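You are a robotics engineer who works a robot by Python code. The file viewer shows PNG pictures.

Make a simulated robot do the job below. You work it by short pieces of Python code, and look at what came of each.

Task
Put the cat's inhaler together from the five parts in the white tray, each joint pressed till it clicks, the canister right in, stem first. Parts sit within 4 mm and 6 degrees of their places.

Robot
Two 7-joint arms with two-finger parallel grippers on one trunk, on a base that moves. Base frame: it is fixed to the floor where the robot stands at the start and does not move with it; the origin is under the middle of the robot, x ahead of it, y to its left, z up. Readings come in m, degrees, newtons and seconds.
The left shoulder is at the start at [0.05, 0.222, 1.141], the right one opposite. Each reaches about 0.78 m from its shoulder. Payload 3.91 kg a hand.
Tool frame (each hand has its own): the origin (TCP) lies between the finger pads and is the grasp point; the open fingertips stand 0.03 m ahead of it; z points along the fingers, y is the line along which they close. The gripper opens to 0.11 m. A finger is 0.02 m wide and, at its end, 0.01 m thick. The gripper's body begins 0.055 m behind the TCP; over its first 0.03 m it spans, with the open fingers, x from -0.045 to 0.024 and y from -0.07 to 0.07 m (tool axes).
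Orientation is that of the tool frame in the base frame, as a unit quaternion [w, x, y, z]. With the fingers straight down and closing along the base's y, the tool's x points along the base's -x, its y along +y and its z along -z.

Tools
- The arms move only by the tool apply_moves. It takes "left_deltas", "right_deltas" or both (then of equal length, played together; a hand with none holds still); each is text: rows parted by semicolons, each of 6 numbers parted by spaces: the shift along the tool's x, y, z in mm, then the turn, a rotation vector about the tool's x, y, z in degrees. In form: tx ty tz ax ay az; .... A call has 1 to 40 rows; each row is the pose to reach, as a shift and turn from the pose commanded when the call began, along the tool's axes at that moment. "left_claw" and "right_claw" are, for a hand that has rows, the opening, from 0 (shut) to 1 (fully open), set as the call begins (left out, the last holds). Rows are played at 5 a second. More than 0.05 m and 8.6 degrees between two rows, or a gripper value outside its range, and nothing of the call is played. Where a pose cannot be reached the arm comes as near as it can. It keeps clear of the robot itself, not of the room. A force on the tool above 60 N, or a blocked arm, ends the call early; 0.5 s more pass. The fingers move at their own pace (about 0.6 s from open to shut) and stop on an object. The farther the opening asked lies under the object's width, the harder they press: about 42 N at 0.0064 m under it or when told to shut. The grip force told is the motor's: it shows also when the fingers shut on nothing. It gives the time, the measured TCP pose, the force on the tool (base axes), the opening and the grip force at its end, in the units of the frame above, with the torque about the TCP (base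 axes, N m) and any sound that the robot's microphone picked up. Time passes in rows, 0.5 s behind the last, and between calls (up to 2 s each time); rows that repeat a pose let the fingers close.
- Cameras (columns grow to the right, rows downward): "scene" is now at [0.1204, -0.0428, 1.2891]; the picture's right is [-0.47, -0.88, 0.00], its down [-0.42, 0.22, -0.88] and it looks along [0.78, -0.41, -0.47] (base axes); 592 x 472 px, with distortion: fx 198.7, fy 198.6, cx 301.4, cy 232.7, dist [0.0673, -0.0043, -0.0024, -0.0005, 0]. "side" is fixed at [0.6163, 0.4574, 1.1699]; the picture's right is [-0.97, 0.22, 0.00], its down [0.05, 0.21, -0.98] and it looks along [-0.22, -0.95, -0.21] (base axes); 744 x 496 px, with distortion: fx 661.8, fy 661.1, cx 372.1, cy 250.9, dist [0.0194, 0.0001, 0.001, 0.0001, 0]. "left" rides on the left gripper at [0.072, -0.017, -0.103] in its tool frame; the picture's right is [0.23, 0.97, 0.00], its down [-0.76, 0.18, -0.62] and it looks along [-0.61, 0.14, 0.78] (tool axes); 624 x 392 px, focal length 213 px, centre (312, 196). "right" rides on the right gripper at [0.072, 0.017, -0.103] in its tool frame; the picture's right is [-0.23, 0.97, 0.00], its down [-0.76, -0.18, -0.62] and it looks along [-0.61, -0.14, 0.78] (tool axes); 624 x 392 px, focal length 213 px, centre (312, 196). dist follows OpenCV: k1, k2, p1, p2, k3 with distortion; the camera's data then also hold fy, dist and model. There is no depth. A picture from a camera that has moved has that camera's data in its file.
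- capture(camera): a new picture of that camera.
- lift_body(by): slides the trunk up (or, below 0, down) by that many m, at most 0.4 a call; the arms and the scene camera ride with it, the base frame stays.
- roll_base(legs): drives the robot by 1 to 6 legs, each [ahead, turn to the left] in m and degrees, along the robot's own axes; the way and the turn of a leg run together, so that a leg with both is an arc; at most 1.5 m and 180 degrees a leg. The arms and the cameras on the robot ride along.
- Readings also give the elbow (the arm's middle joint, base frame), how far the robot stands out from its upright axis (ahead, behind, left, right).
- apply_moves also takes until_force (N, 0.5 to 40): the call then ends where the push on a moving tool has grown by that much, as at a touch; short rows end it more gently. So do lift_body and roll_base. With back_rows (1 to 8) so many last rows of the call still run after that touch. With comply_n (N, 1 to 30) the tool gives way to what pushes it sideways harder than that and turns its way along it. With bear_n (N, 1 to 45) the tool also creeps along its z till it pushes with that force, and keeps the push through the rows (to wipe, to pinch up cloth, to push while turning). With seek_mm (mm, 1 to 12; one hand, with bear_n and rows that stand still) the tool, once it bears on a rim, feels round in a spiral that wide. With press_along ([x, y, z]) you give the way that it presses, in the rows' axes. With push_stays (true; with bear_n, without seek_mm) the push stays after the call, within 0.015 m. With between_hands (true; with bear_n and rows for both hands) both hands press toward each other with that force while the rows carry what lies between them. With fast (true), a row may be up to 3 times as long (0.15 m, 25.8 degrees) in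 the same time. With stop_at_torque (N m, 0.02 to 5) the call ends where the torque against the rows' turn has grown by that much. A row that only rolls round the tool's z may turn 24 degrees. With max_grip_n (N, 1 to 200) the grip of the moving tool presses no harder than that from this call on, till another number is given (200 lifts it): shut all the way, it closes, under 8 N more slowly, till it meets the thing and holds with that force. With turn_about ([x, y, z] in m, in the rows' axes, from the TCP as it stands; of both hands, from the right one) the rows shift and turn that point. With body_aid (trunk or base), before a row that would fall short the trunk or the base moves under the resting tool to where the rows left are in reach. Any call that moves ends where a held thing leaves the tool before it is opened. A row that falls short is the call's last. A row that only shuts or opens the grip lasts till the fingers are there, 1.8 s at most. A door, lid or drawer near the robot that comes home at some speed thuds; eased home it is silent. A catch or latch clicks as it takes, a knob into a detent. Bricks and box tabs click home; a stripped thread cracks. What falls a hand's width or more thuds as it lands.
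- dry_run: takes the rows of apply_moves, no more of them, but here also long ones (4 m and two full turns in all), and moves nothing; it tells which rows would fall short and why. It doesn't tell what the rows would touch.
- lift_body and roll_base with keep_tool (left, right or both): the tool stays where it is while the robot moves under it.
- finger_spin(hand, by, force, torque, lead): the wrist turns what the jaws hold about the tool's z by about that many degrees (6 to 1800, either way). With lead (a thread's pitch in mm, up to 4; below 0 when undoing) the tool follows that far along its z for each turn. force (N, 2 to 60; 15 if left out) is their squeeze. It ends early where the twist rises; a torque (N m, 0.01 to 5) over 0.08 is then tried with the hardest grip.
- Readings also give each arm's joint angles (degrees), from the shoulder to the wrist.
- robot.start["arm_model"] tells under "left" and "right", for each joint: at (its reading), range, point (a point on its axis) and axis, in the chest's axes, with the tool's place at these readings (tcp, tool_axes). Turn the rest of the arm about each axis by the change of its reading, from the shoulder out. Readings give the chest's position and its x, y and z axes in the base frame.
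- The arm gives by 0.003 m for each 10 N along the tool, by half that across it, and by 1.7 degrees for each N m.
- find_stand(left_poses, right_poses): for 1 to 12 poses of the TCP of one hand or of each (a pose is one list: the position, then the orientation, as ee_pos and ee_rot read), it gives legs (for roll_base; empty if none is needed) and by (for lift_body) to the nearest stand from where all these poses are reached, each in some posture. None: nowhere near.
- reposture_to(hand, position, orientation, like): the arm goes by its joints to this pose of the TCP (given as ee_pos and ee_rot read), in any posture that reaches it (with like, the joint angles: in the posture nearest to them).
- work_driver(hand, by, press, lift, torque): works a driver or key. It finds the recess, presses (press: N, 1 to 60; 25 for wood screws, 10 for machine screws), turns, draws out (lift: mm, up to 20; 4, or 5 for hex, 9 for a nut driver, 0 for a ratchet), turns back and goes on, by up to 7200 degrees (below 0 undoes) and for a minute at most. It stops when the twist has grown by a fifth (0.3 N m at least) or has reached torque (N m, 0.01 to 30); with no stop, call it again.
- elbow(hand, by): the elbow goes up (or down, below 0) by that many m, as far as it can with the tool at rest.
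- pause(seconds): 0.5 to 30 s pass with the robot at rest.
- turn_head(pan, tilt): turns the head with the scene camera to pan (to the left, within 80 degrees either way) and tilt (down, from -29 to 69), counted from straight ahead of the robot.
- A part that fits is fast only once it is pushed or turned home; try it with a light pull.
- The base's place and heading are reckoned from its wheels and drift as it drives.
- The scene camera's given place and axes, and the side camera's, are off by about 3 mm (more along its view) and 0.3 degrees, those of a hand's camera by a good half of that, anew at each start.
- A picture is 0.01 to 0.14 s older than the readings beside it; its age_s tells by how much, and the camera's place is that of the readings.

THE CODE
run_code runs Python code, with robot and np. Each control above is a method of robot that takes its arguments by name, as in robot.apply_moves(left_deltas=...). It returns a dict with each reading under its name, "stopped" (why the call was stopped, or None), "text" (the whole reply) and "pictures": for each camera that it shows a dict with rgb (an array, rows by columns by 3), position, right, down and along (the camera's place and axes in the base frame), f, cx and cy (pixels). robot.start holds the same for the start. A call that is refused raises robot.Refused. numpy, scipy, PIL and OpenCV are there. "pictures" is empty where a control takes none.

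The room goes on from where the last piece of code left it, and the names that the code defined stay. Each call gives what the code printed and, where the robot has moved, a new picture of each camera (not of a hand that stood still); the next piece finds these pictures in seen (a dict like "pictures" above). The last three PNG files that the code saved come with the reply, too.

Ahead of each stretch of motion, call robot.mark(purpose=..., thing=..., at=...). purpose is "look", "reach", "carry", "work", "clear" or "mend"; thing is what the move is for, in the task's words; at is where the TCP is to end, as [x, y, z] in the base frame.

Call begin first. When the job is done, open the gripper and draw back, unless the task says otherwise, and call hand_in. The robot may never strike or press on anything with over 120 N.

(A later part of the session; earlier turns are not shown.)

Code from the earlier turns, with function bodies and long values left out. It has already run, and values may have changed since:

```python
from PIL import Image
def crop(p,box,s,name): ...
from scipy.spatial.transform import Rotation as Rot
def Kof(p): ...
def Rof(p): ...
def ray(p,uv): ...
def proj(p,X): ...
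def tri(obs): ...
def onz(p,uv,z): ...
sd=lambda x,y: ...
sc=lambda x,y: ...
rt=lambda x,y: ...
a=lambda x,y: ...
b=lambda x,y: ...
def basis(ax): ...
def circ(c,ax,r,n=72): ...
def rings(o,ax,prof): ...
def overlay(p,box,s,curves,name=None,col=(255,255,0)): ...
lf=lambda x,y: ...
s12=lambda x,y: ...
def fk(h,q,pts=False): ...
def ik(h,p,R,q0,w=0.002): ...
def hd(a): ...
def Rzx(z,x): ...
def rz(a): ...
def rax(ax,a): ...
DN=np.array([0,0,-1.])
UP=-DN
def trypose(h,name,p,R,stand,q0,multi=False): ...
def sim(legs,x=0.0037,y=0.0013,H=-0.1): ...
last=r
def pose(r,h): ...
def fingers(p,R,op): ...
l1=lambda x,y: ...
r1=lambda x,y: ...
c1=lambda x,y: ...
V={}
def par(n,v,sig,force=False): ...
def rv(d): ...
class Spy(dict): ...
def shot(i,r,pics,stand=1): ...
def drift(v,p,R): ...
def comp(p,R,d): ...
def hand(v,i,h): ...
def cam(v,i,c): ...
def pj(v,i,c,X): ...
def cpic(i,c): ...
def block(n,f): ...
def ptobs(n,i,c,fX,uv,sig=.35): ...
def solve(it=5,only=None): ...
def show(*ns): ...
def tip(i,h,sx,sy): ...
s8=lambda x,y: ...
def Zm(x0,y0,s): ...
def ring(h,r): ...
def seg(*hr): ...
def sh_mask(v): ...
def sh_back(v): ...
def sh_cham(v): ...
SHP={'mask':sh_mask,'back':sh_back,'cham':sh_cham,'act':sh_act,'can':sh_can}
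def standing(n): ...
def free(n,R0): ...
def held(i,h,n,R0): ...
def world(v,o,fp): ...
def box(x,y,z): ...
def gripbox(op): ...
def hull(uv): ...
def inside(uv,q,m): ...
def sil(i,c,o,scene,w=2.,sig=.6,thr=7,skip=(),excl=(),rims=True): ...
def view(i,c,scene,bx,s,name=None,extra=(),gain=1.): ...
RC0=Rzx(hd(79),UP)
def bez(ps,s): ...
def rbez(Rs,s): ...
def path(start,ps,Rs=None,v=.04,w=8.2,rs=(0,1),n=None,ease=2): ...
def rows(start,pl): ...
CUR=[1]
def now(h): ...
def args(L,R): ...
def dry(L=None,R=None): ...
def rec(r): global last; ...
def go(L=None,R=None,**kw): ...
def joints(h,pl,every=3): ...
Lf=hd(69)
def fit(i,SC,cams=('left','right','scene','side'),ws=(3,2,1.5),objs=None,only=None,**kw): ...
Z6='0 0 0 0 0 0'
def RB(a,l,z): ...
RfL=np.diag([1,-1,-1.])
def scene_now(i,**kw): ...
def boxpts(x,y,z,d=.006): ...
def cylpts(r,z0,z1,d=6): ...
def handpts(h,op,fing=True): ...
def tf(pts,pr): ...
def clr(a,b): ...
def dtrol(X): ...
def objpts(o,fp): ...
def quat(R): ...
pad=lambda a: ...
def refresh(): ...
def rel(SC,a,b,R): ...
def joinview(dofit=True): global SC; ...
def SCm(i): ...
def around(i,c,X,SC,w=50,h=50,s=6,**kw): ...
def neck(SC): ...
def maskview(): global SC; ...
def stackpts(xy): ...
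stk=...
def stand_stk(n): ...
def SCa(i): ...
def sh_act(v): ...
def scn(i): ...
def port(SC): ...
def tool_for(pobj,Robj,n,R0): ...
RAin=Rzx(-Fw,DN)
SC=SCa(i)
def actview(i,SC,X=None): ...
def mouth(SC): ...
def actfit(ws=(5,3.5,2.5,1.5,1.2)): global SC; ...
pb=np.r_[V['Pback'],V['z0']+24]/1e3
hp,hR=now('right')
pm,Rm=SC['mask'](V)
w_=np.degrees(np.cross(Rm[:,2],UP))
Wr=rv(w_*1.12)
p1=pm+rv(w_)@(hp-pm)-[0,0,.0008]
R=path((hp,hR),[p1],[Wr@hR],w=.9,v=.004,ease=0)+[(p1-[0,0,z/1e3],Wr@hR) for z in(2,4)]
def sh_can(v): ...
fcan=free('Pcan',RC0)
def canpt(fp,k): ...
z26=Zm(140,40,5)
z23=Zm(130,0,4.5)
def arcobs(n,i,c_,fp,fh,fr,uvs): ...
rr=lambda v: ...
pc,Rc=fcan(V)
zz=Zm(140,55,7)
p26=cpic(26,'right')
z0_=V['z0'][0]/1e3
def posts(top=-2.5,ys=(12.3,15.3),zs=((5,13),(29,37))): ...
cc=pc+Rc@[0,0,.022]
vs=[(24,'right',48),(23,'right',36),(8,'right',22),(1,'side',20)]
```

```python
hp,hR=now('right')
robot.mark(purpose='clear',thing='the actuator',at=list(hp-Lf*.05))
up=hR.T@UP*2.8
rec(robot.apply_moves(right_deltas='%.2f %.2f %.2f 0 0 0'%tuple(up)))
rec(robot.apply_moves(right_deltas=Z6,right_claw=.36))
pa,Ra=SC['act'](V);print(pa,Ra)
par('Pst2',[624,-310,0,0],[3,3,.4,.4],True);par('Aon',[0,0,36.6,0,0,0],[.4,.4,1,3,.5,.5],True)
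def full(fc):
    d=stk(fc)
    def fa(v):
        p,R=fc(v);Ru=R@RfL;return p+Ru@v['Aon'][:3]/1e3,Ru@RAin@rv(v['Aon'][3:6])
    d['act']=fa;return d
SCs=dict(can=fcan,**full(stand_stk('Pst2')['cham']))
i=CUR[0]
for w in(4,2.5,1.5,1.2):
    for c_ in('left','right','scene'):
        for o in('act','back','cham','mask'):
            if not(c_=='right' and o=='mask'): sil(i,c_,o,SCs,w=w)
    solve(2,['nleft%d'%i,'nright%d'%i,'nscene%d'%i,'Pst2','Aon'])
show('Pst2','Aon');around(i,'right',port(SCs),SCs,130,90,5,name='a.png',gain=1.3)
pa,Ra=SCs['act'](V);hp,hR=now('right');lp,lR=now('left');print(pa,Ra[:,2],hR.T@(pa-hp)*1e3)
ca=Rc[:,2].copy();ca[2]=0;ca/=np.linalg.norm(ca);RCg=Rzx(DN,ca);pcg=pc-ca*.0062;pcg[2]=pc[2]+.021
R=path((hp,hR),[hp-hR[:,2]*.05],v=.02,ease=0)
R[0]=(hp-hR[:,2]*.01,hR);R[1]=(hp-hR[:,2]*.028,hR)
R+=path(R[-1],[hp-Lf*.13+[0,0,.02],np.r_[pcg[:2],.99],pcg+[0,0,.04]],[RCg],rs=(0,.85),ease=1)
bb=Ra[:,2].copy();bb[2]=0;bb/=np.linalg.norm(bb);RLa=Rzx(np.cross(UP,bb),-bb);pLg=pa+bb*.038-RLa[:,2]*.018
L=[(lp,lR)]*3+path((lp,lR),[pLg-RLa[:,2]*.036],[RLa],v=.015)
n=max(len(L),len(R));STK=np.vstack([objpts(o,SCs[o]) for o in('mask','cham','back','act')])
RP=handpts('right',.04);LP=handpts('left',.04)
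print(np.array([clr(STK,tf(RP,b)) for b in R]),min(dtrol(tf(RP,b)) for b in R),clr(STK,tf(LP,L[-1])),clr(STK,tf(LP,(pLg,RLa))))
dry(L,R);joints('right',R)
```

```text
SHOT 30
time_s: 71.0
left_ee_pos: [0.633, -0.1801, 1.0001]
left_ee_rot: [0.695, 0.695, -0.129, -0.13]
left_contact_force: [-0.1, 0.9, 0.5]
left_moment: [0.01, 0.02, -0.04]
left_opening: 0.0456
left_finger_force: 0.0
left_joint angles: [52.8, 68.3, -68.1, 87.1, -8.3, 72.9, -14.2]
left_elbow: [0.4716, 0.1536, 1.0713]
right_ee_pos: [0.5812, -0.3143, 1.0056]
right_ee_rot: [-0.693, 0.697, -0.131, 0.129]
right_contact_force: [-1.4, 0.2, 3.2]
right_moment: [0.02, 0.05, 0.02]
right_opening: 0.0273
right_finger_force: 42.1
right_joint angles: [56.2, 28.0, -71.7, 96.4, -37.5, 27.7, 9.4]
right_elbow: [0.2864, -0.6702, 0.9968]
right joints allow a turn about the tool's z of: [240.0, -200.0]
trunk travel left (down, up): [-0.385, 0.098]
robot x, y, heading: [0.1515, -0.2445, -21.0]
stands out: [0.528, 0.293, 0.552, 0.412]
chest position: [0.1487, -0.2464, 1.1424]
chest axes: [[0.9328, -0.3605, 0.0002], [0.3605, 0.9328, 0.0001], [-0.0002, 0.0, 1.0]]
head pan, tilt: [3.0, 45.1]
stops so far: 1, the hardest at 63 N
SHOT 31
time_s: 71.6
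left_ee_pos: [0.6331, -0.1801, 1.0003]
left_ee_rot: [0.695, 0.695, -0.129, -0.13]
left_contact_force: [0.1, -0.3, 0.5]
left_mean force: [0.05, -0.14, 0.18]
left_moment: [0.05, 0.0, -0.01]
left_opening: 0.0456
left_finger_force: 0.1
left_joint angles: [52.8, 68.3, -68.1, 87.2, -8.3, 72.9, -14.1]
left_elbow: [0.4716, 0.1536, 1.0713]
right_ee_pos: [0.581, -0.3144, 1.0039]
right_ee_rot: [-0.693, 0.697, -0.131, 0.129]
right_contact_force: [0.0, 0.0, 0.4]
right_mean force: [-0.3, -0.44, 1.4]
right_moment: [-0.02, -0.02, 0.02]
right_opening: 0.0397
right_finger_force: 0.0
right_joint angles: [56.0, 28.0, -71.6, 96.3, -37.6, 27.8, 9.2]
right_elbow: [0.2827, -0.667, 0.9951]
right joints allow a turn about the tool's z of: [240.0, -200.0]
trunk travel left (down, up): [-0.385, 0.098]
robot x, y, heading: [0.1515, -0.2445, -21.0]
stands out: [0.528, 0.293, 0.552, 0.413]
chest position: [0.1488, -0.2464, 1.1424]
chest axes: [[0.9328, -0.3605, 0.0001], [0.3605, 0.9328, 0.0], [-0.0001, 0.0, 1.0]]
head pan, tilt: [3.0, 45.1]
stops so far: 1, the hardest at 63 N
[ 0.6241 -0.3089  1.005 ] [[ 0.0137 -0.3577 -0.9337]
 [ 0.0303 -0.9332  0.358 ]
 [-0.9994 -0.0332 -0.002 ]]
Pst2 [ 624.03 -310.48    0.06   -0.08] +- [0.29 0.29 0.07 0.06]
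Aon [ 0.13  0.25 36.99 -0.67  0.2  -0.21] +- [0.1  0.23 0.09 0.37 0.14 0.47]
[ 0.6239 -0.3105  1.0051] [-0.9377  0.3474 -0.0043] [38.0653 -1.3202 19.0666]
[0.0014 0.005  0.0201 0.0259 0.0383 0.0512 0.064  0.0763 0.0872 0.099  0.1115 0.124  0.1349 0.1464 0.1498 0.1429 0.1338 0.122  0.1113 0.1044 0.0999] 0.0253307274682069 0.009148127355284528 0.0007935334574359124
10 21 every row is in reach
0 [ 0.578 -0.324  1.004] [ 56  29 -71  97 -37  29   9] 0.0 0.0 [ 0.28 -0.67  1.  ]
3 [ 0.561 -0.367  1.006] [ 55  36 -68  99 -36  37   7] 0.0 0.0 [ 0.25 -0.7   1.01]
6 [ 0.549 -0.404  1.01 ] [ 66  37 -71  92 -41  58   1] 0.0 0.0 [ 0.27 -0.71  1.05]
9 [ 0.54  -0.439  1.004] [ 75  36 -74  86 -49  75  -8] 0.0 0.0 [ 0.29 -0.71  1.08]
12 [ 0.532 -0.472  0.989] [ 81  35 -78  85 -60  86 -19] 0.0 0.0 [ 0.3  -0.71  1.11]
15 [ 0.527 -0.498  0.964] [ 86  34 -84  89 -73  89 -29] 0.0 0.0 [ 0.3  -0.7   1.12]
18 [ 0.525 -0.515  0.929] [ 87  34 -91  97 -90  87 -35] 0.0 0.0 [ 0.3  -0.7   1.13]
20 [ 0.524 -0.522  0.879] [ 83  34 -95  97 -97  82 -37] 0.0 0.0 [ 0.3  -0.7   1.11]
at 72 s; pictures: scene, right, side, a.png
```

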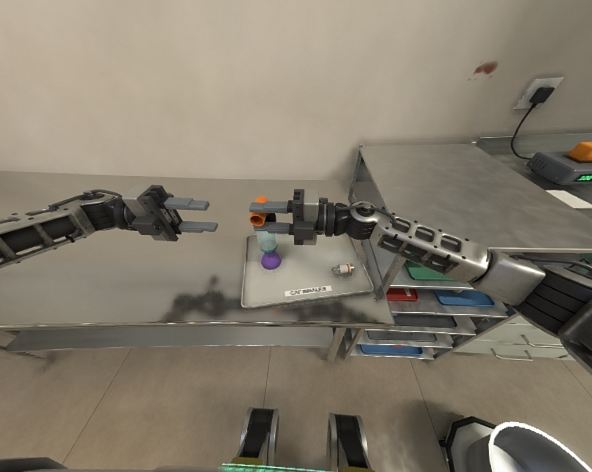

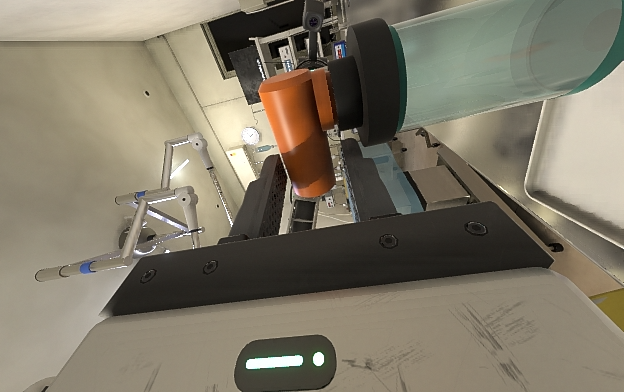

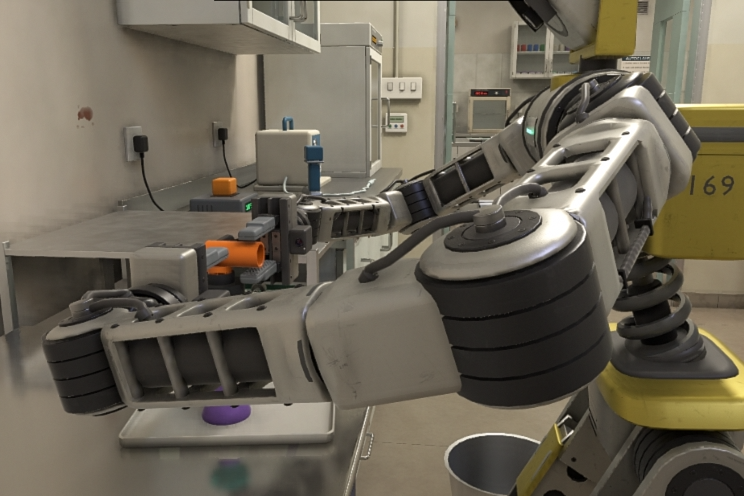

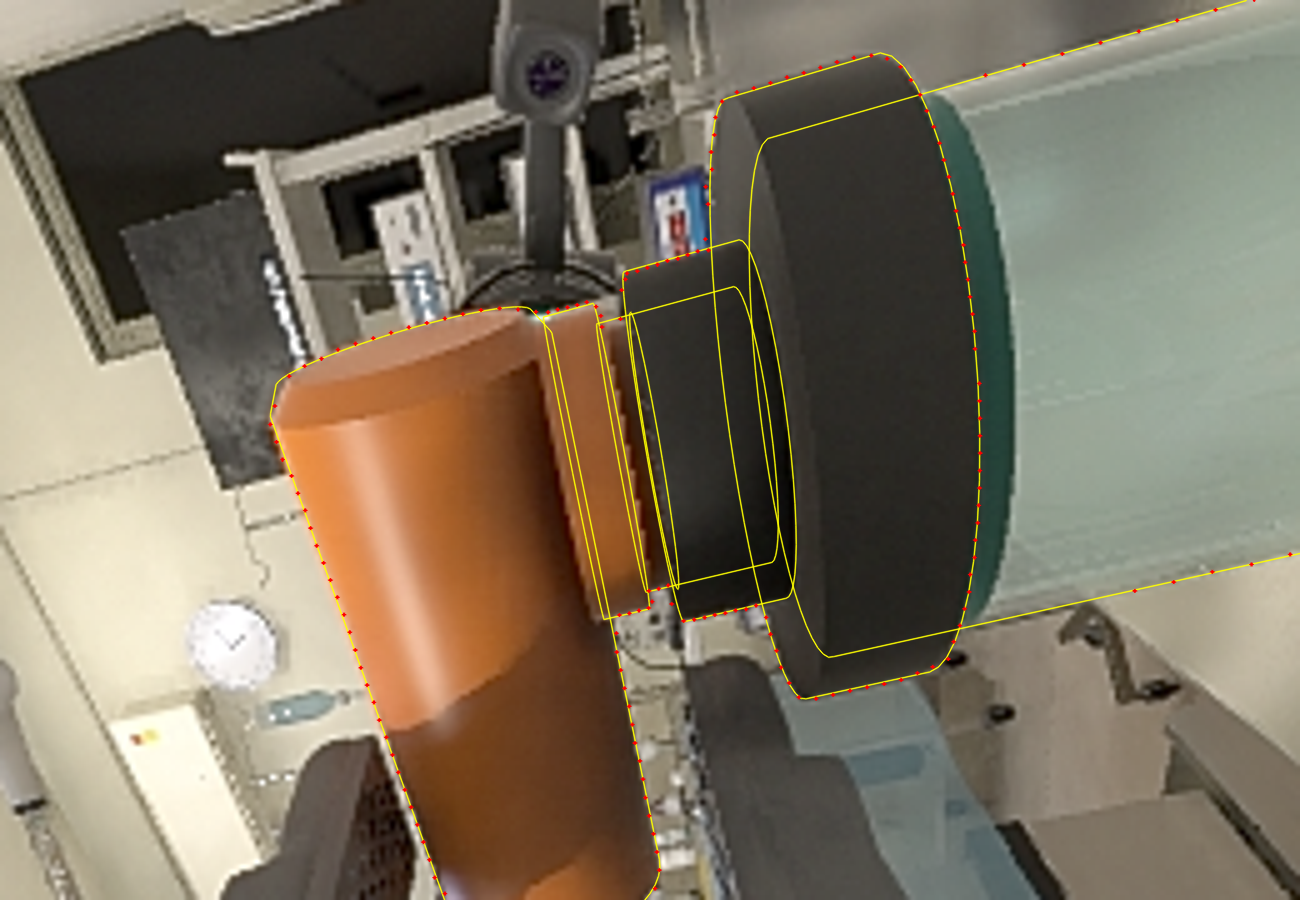

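```python
R=[(hp-hR[:,2]*a_-hR[:,0]*b2+[0,0,c2],hR) for a_,b2,c2 in[(.008,.003,.001),(.024,.006,.0015),(.044,.008,.002)]]
R+=path(R[-1],[hp-Lf*.09+[0,0,.02],np.r_[pcg[:2]+[0,.015],.99],pcg+[0,0,.036]],[RCg],rs=(0,.85),ease=1)
L=[(lp,lR)]*3+path((lp,lR),[pLg-RLa[:,2]*.043],[RLa],v=.015)
print(np.array([clr(STK,tf(RP,b)) for b in R]),min(dtrol(tf(RP,b)) for b in R))
t=robot.dry_run(**args(L,R))['text'];print(t)
if t.startswith('every'):
    robot.mark(purpose='reach',thing='the canister',at=list(pcg))
    go(L,R,left_claw=.37)
    refresh();i=CUR[0]
    view(i,'right',{'can':fcan},(220,50,410,230),6,'a.png',extra=posts(-1.2,(12.3,15),((4.7,13.1),(29.7,38.2))));around(i,'left',pa,SCs,100,100,5,name='b.png')
```

```text
[0.0038 0.0087 0.021  0.0238 0.0305 0.0384 0.0472 0.0563 0.066  0.077  0.0897 0.1039 0.1163 0.1285 0.1337 0.1283 0.1213 0.1113 0.1027 0.1006 0.0993] 0.03326275339090962
every row is in reach
SHOT 32
time_s: 76.2
left_ee_pos: [0.6087, -0.2395, 1.0048]
left_ee_rot: [0.696, 0.696, -0.123, -0.126]
left_contact_force: [0.0, 0.6, -0.2]
left_moment: [0.03, 0.04, 0.03]
left_opening: 0.0409
left_finger_force: 0.1
left_joint angles: [52.9, 64.8, -67.9, 95.8, -10.2, 60.3, -11.8]
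left_elbow: [0.4809, 0.1439, 1.0644]
right_ee_pos: [0.5251, -0.5198, 0.8741]
right_ee_rot: [-0.001, 0.765, 0.643, 0.001]
right_contact_force: [0.8, 0.5, -0.5]
right_moment: [-0.04, 0.05, 0.02]
right_opening: 0.0397
right_finger_force: 0.2
right_joint angles: [83.3, 33.4, -95.9, 97.0, -96.7, 81.1, -36.9]
right_elbow: [0.3014, -0.7038, 1.1128]
left joints allow a turn about the tool's z of: [200.0, -200.0]
right joints allow a turn about the tool's z of: [210.0, -130.0]
trunk travel left (down, up): [-0.385, 0.098]
robot x, y, heading: [0.1515, -0.2445, -21.0]
stands out: [0.526, 0.293, 0.549, 0.432]
chest position: [0.1489, -0.2465, 1.1424]
chest axes: [[0.9328, -0.3605, 0.0], [0.3605, 0.9328, 0.0001], [0.0, -0.0001, 1.0]]
head pan, tilt: [3.0, 45.1]
stops so far: 1, the hardest at 63 N
at 76 s; pictures: scene, right, left, side, a.png, b.png
```

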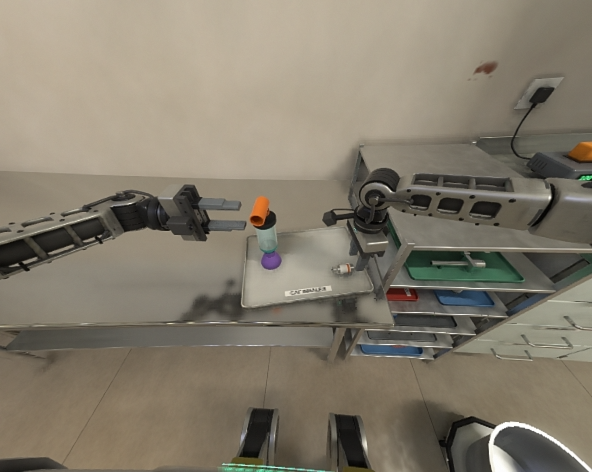

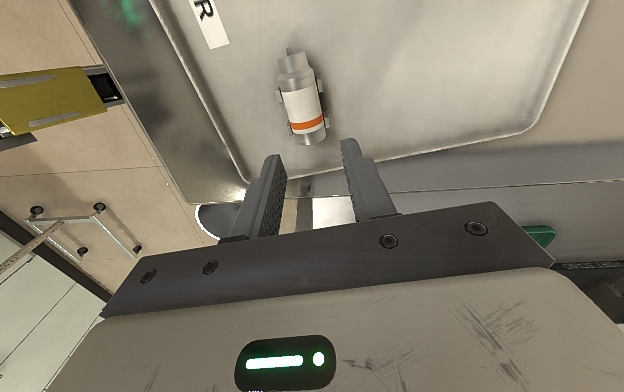

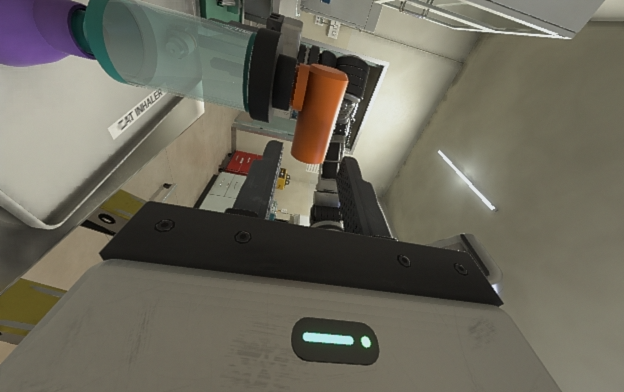

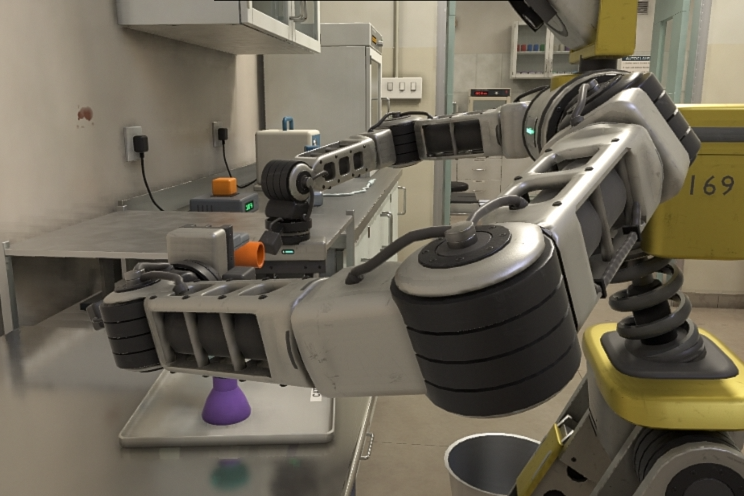

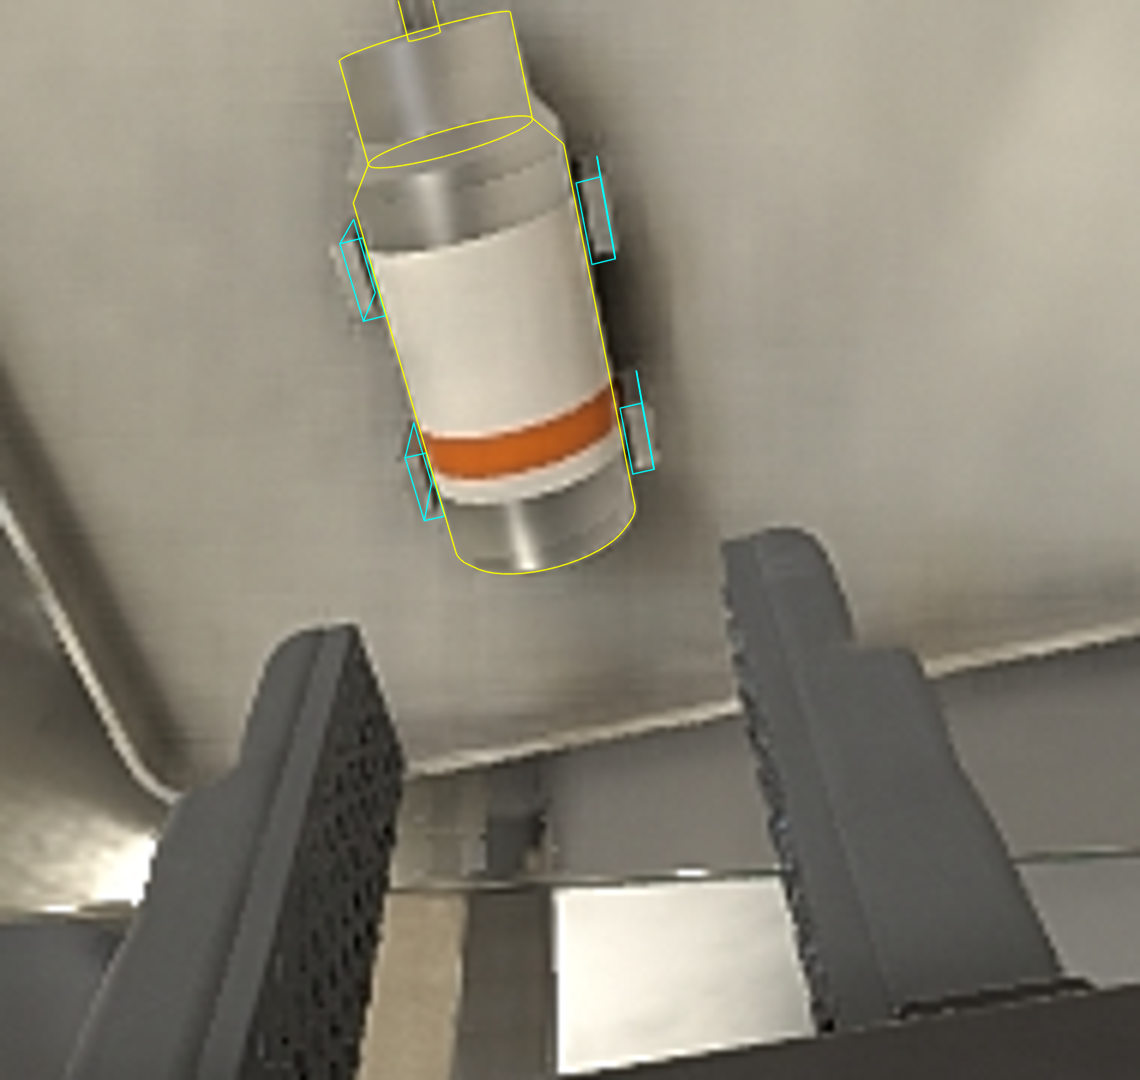

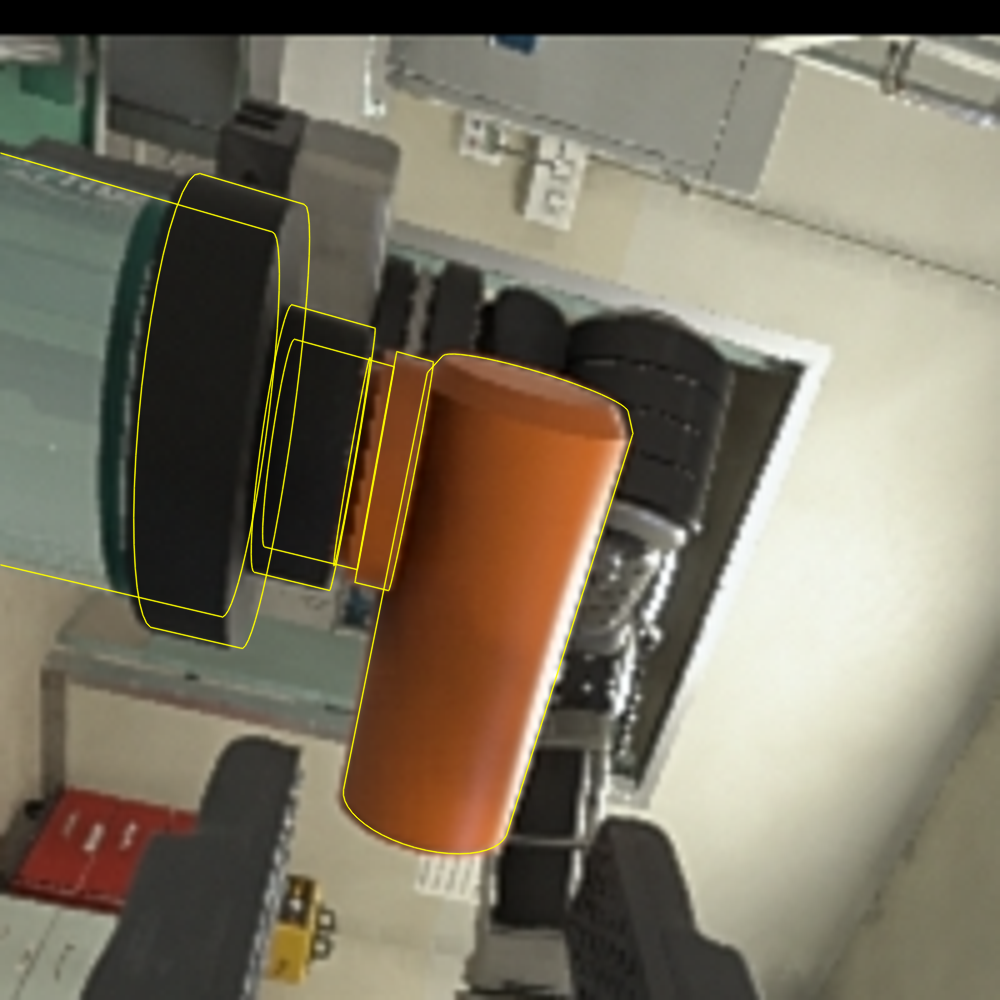

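```python
V['Scan'][1:3]=[44.5,47];par('Scan',[11.8,44.5,47,9.1,55,59.5],[1,.5,.5,1,1,1])
for w in(2,1.3):
    for o in('act','back','cham','mask'):
        for c_ in('left','scene'): sil(32,c_,o,SCs,w=w)
    sil(32,'right','can',SCs,w=w)
    solve(2,['nleft32','nright32','nscene32','Pst2','Aon','Pcan','Scan'])
show('Pst2','Aon','Pcan','Scan','nright32','nleft32')
pa,Ra=SCs['act'](V);pc,Rc=fcan(V);hp,hR=now('right');lp,lR=now('left')
print(lR.T@(pa-lp)*1e3,hR.T@(pc-hp)*1e3)
pLg=pa+bb*.039-RLa[:,2]*.0195+[0,0,.0003]
pcg=pc-ca*.0062;pcg[2]=pc[2]+.0215
e=pcg-hp;e[:2]*=.55
L=path((lp,lR),[pLg-RLa[:,2]*.03,pLg],[RLa],v=.009,ease=1);R=path((hp,hR),[hp+e+[0,0,.02],hp+e],[RCg],v=.008,ease=1)
go(L,R);refresh()
def gfit():
    i=CUR[0]
    for w in(2.5,1.5,1.2):
        for o in('act','back'): sil(i,'left',o,SCs,w=w)
        sil(i,'right','can',SCs,w=w)
        solve(2,['nleft%d'%i,'nright%d'%i])
    hp,hR=now('right');lp,lR=now('left');print(lR.T@(pa-lp)*1e3,hR.T@(pc-hp)*1e3,hR.T@Rc[:,2])
    Image.fromarray(np.hstack([view(i,'right',S_,(255,100,365,210),7,extra=ex) for S_,ex in(({'can':fcan},posts(-1.2,(12.5,15.4),((4.7,13.1),(29.7,38.2)))+fingers(hp,hR,last['right_opening'])),({},[]))])).save('a.png');around(i,'left',pa,SCs,100,110,4,name='b.png')
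gfit()
```

```text
Pst2 [ 623.97 -310.52    0.03   -0.04] +- [0.07 0.1  0.04 0.03]
Aon [ 0.12  0.29 37.04 -0.71  0.22 -0.03] +- [0.09 0.17 0.06 0.3  0.11 0.45]
Pcan [ 524.74 -516.16  818.32    0.97   -0.2     0.  ] +- [0.13 0.14 0.24 0.12 0.24 0.1 ]
Scan [11.83 44.4  47.26  9.13 54.82 59.17] +- [0.04 0.34 0.41 0.07 0.12 0.17]
nright32 [-0.03 -0.02  0.07  0.    0.    0.  ] +- [0.14 0.11 0.27 0.06 0.06 0.06]
nleft32 [-0.06  0.54  0.8   0.02 -0.01  0.08] +- [0.09 0.07 0.15 0.05 0.06 0.04]
[38.0208  0.0346 60.5593] [ 3.6634  0.1077 56.332 ]
SHOT 33
time_s: 77.7
left_ee_pos: [0.5942, -0.2787, 1.0066]
left_ee_rot: [0.696, 0.696, -0.123, -0.126]
left_contact_force: [-0.6, -0.5, 0.0]
left_moment: [0.0, -0.01, -0.01]
left_opening: 0.0409
left_finger_force: 0.1
left_joint angles: [53.3, 61.0, -68.5, 99.2, -12.4, 53.4, -10.2]
left_elbow: [0.4931, 0.1321, 1.0558]
right_ee_pos: [0.5228, -0.5219, 0.839]
right_ee_rot: [-0.001, 0.768, 0.64, 0.002]
right_contact_force: [0.5, -0.4, 0.4]
right_moment: [0.01, 0.01, -0.02]
right_opening: 0.0397
right_finger_force: 0.0
right_joint angles: [79.7, 32.8, -97.6, 94.9, -99.8, 77.7, -37.0]
right_elbow: [0.3062, -0.6977, 1.0946]
left joints allow a turn about the tool's z of: [200.0, -220.0]
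right joints allow a turn about the tool's z of: [210.0, -130.0]
trunk travel left (down, up): [-0.385, 0.098]
robot x, y, heading: [0.1515, -0.2445, -21.0]
stands out: [0.525, 0.293, 0.542, 0.431]
chest position: [0.1489, -0.2464, 1.1424]
chest axes: [[0.9328, -0.3605, 0.0], [0.3605, 0.9328, 0.0], [0.0, 0.0, 1.0]]
head pan, tilt: [3.0, 45.1]
stops so far: 1, the hardest at 63 N
[39.4986 -0.1051 19.885 ] [ 5.995   0.7518 21.467 ] [ 1.     -0.006   0.0065]
at 78 s; pictures: scene, right, left, side, a.png, b.png
```

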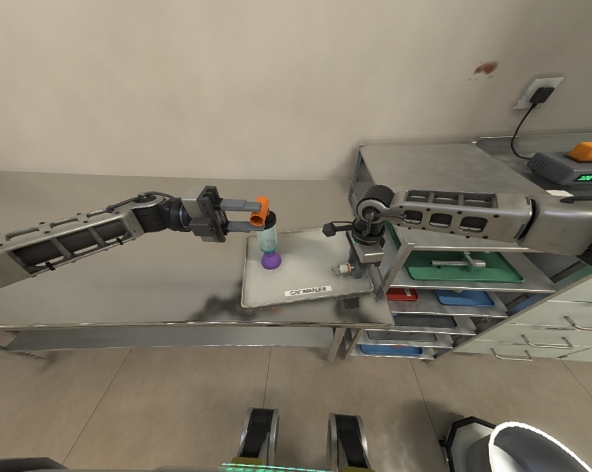

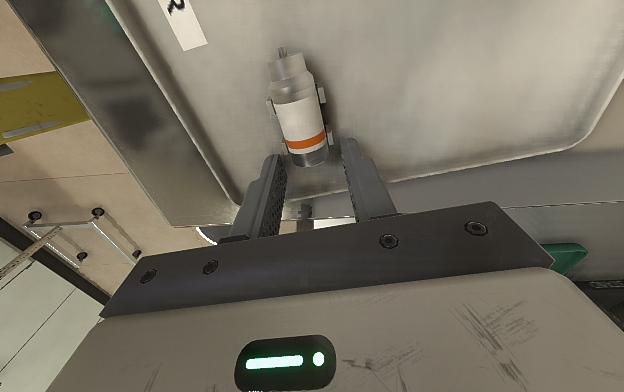

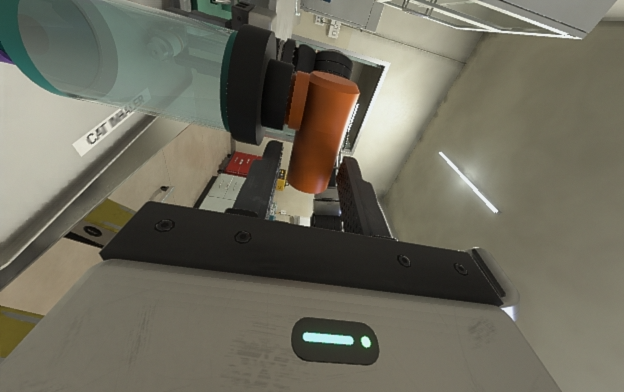

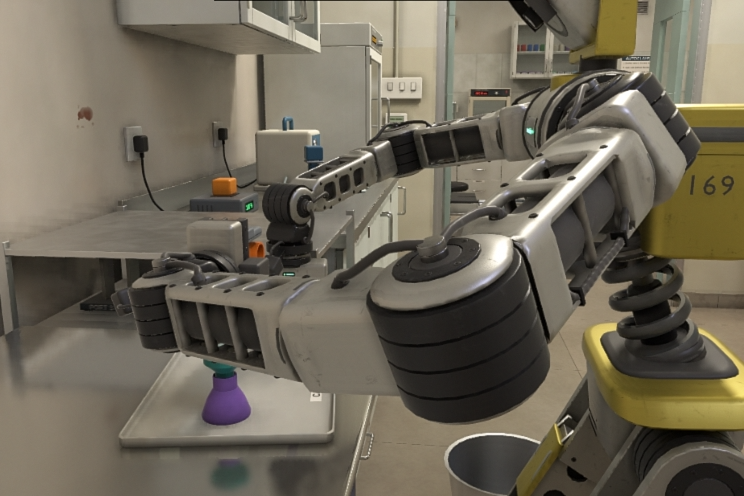

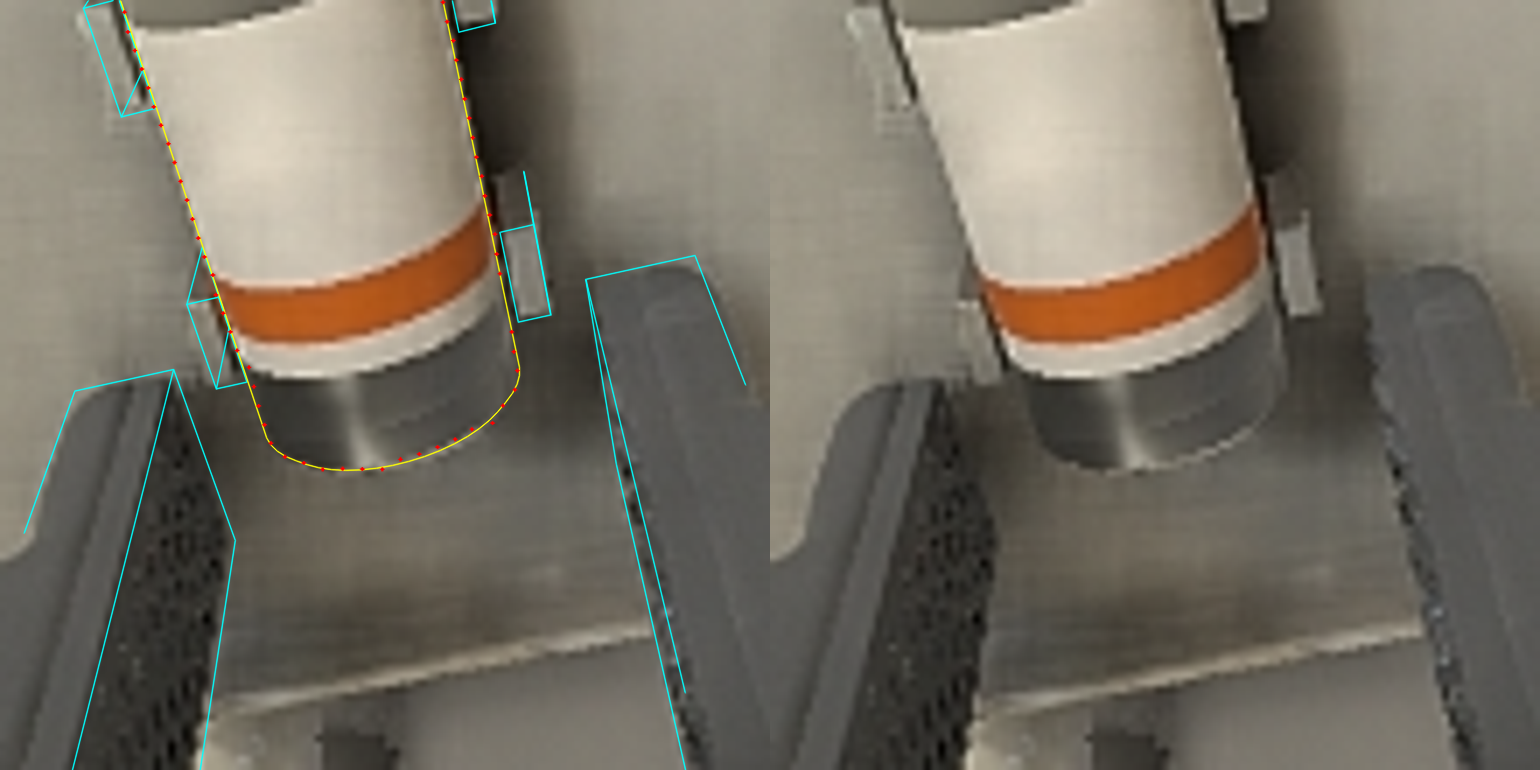

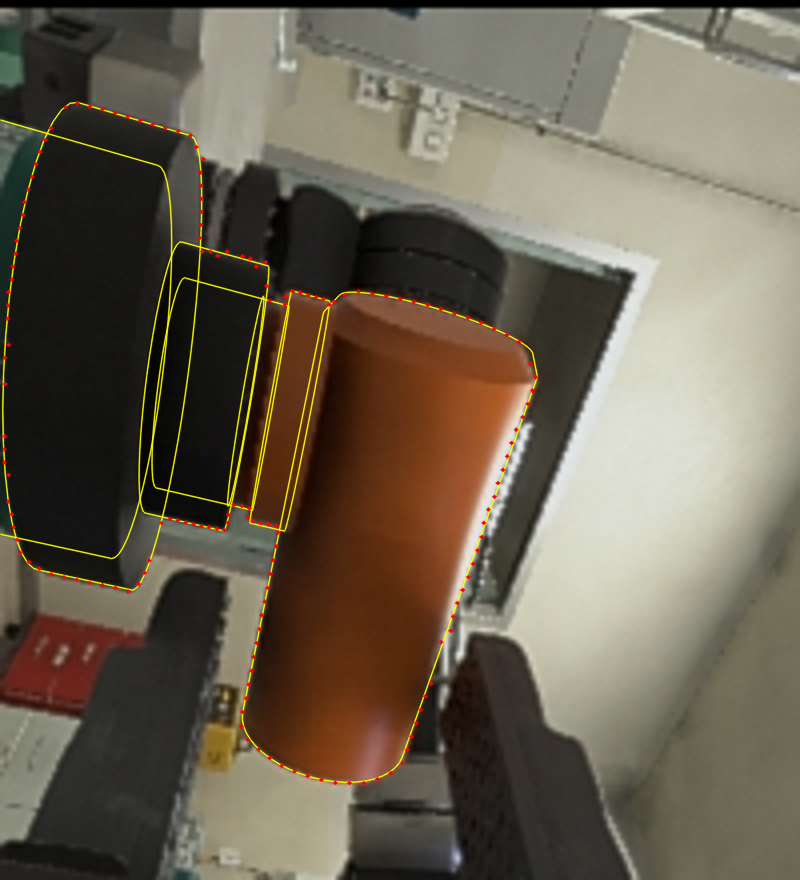

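```python
rec(robot.apply_moves(left_deltas=Z6,right_deltas=Z6,left_claw=0,right_claw=0))
i=CUR[0];hp,hR=now('right')
RCh=np.array([[0,0,1.],[0,1,0],[-1,0,0]]);print(hR.T@Rc)
par('Hcan',[6,0,21.5,0,0,0],[1,.5,1,2,3,.1],True)
par('HactL',[39.5,0,19.9,0,0,0],[1,.5,1,1,1,1],True);RAl=np.array([[0,0,-1.],[-1,0,0],[0,1,0]]);print(now('left')[1].T@Ra)
def from_act(fa):
    def fc(v):
        p,R=fa(v);Ru=R@(RAin@rv(v['Aon'][3:6])).T;return p-Ru@v['Aon'][:3]/1e3,Ru@RfL
    d=stk(fc);d['act']=fa;return d
def SCf(i): return dict(can=held(i,'right','Hcan',RCh),**from_act(held(i,'left','HactL',RAl)))
SC=SCf(i)
Image.fromarray(np.hstack([view(i,'right',S_,(245,35,375,210),5) for S_ in({'can':SC['can']},{})])).save('a.png');around(i,'left',pa,SC,100,110,4,name='b.png');
```

```text
SHOT 34
time_s: 78.4
left_ee_pos: [0.594, -0.2789, 1.0069]
left_ee_rot: [0.696, 0.696, -0.123, -0.127]
left_contact_force: [-0.5, 0.3, -0.1]
left_mean force: [0.48, -0.07, -0.32]
left_moment: [-0.01, 0.02, -0.01]
left_opening: 0.0277
left_finger_force: 41.7
left_joint angles: [53.4, 61.0, -68.5, 99.3, -12.4, 53.4, -10.0]
left_elbow: [0.4931, 0.1321, 1.0558]
right_ee_pos: [0.5228, -0.5217, 0.8389]
right_ee_rot: [-0.001, 0.768, 0.64, 0.002]
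right_contact_force: [-0.3, -0.1, -0.2]
right_mean force: [0.16, -0.2, 0.33]
right_moment: [-0.01, 0.02, 0.02]
right_opening: 0.0214
right_finger_force: 42.0
right_joint angles: [79.7, 32.8, -97.6, 94.9, -99.8, 77.7, -37.0]
right_elbow: [0.3062, -0.6977, 1.0946]
left joints allow a turn about the tool's z of: [200.0, -220.0]
right joints allow a turn about the tool's z of: [210.0, -130.0]
trunk travel left (down, up): [-0.385, 0.098]
robot x, y, heading: [0.1515, -0.2445, -21.0]
stands out: [0.525, 0.293, 0.542, 0.431]
chest position: [0.1489, -0.2464, 1.1424]
chest axes: [[0.9328, -0.3605, -0.0001], [0.3605, 0.9328, 0.0], [0.0001, 0.0, 1.0]]
head pan, tilt: [3.0, 45.1]
stops so far: 1, the hardest at 63 N
[[ 0.0065  0.0059  1.    ]
 [-0.0016  1.     -0.0058]
 [-1.     -0.0016  0.0065]]
[[ 0.0091 -0.     -1.    ]
 [-1.     -0.0034 -0.0091]
 [-0.0034  1.     -0.0001]]
at 78 s; pictures: scene, right, left, side, a.png, b.png
```

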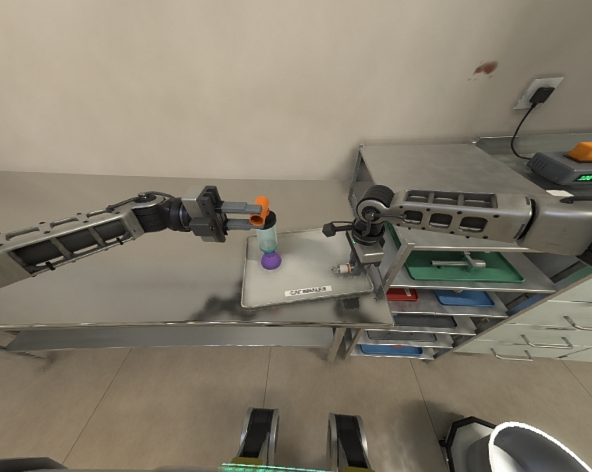

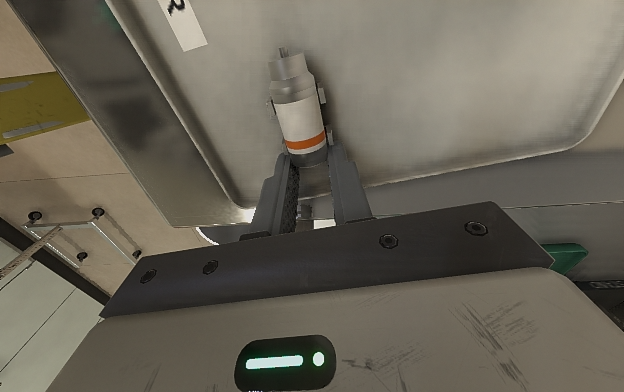

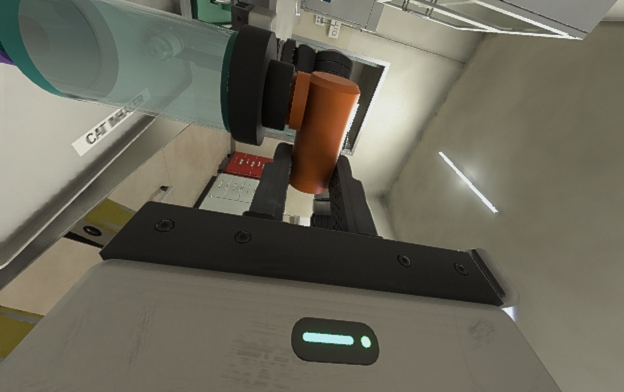

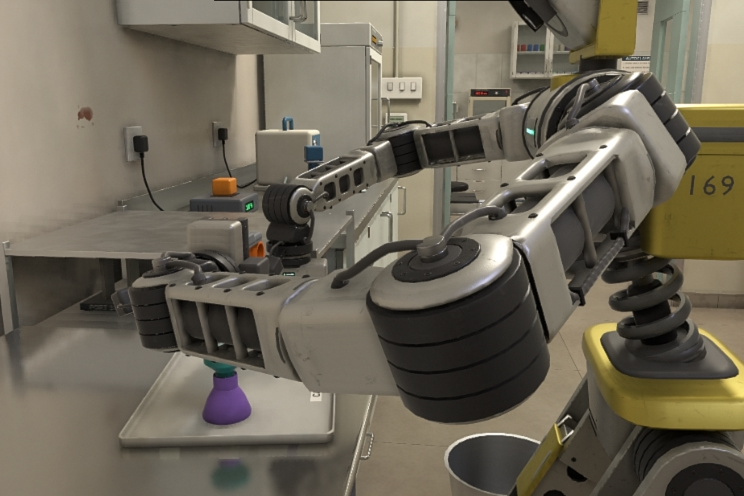

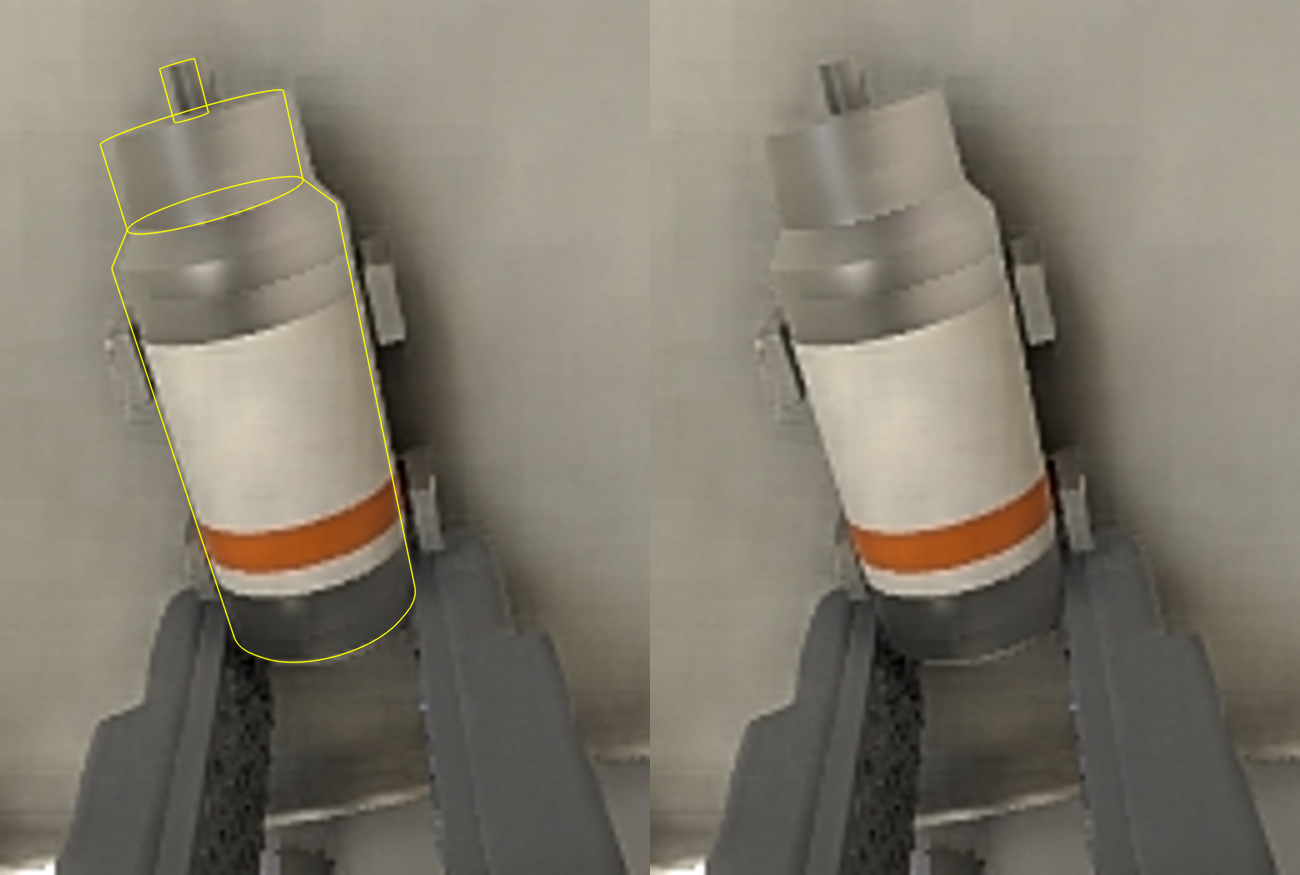

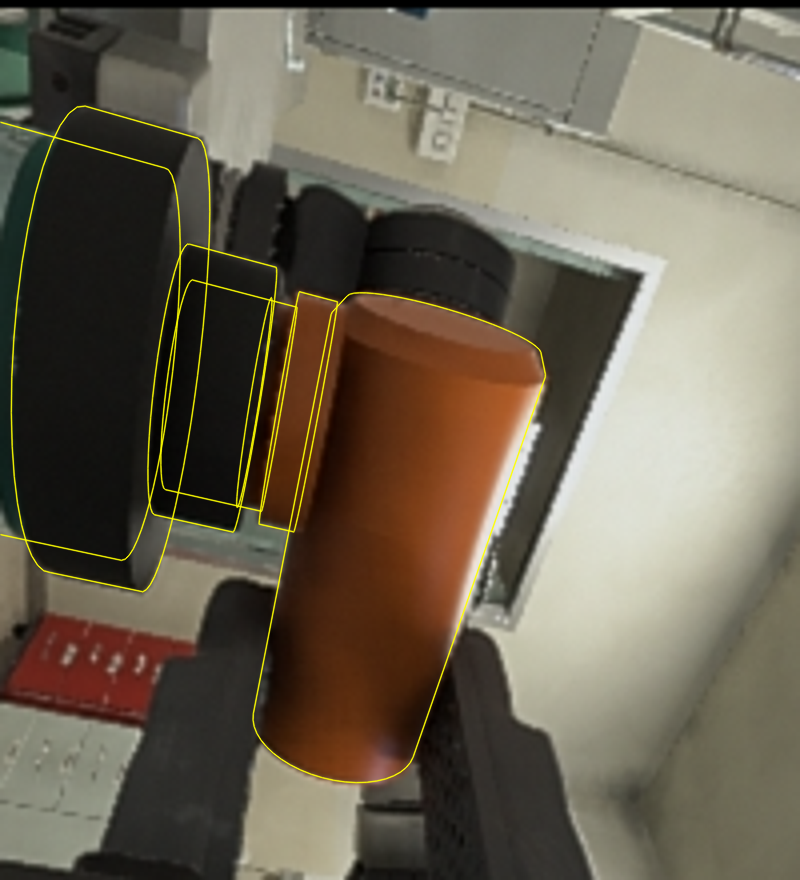

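```python
for w in(3,2,1.3):
    for o in('act','back','cham'): sil(34,'left',o,SC,w=w)
    for o in('mask','cham','act'): sil(34,'scene',o,SC,w=w)
    sil(34,'side','mask',SC,w=w)
    solve(2,['HactL','nleft34','nscene34'])
show('HactL','nleft34')
pa,Ra=SC['act'](V);bb=Ra[:,2]
lean=40;RRc=Rzx(DN*np.cos(np.radians(lean))+Lf*np.sin(np.radians(lean)),-bb);RRc=np.array([-bb,np.cross(RRc[:,2],-bb),np.cross(-bb,np.cross(RRc[:,2],-bb))]).T;RRc=Rot.from_matrix(RRc).as_matrix()
tp=pa+bb*(.0496+.013+.0592)-RRc@[.006,0,.0215]
robot.mark(purpose='carry',thing='the canister to the actuator',at=list(tp))
rec(robot.apply_moves(right_deltas='-0.3 0 -5 0 0 0; -0.6 0 -13 0 0 0; -1 0 -22 0 0 0'))
i=CUR[0];SC=SCf(i);hp,hR=now('right')
Image.fromarray(np.hstack([view(i,'right',S_,(245,35,375,210),5) for S_ in({'can':SC['can']},{})])).save('a.png')
R=path((hp,hR),[hp+[0,0,.09],tp+bb*.03-Lf*.06,tp],[RRc],rs=(.05,.9),v=.03,w=7.5)
OB=np.vstack([objpts(o,SC[o]) for o in('mask','cham','back','act')]+[tf(handpts('left',.028),now('left'))])
RP=np.vstack([handpts('right',.022),objpts('can',(V['Hcan'][:3]/1e3,RCh))])
print(np.array([clr(OB,tf(RP,b)) for b in R]),min(dtrol(tf(RP,b)) for b in R))
print('hands at full depth',clr(tf(handpts('left',.028,False),now('left')),tf(handpts('right',.022,False),(tp-bb*.068,RRc))))
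dry(None,R+[(tp-bb*.035,RRc),(tp-bb*.07,RRc)]);joints('right',R+[(tp-bb*.07,RRc)])
```

```text
HactL [39.55  0.29 19.7   0.36  0.23 -0.06] +- [0.06 0.05 0.14 0.36 0.06 0.07]
nleft34 [ 0.09 -0.86 -0.24  0.05  0.01  0.  ] +- [0.23 0.2  0.28 0.06 0.06 0.05]
SHOT 35
time_s: 79.4
left_ee_pos: [0.5941, -0.2789, 1.0071]
left_ee_rot: [0.696, 0.696, -0.123, -0.126]
left_contact_force: [0.0, -0.3, -0.3]
left_moment: [0.03, 0.04, -0.02]
left_opening: 0.0277
left_finger_force: 42.0
left_joint angles: [53.4, 61.0, -68.5, 99.3, -12.4, 53.4, -10.0]
left_elbow: [0.4931, 0.1321, 1.0558]
right_ee_pos: [0.5221, -0.5245, 0.8591]
right_ee_rot: [-0.001, 0.768, 0.64, 0.001]
right_contact_force: [0.0, 0.3, -0.3]
right_moment: [-0.02, -0.02, -0.02]
right_opening: 0.0214
right_finger_force: 42.1
right_joint angles: [81.8, 33.6, -96.3, 96.4, -98.0, 80.0, -36.8]
right_elbow: [0.3, -0.7005, 1.1038]
right joints allow a turn about the tool's z of: [210.0, -130.0]
trunk travel left (down, up): [-0.385, 0.098]
robot x, y, heading: [0.1515, -0.2445, -21.0]
stands out: [0.525, 0.293, 0.542, 0.434]
chest position: [0.1489, -0.2464, 1.1424]
chest axes: [[0.9328, -0.3605, -0.0001], [0.3605, 0.9328, 0.0], [0.0001, -0.0001, 1.0]]
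head pan, tilt: [3.0, 45.1]
stops so far: 1, the hardest at 63 N
[0.1005 0.1021 0.1048 0.1097 0.1112 0.1137 0.1026 0.0898 0.0786 0.0682 0.0551 0.044  0.0338 0.0269 0.0232 0.0216 0.02   0.0158] 0.04929095272061801
hands at full depth 0.07866136797739018
0 20 every row is in reach
0 [ 0.522 -0.523  0.869] [ 83  34 -96  97 -97  81 -37] 0.0 0.0 [ 0.3  -0.7   1.11]
3 [ 0.515 -0.504  0.91 ] [ 85  35 -91  98 -88  84 -22] 0.0 0.0 [ 0.3  -0.71  1.12]
6 [ 0.503 -0.46   0.949] [ 86  35 -87 102 -79  82   1] 0.0 0.0 [ 0.3  -0.71  1.13]
9 [ 0.49  -0.404  0.982] [ 87  34 -84 108 -75  75  28] 0.0 0.0 [ 0.3  -0.7   1.13]
12 [ 0.483 -0.347  1.006] [ 88  31 -83 114 -78  65  58] 0.0 0.0 [ 0.32 -0.69  1.13]
15 [ 0.487 -0.299  1.019] [ 89  26 -84 118 -89  56  89] 0.0 0.0 [ 0.33 -0.68  1.14]
18 [ 0.565 -0.303  1.022] [ 87  19 -82  99 -83  58  77] 0.0 0.0 [ 0.35 -0.65  1.13]
at 79 s; pictures: scene, right, side, a.png
```

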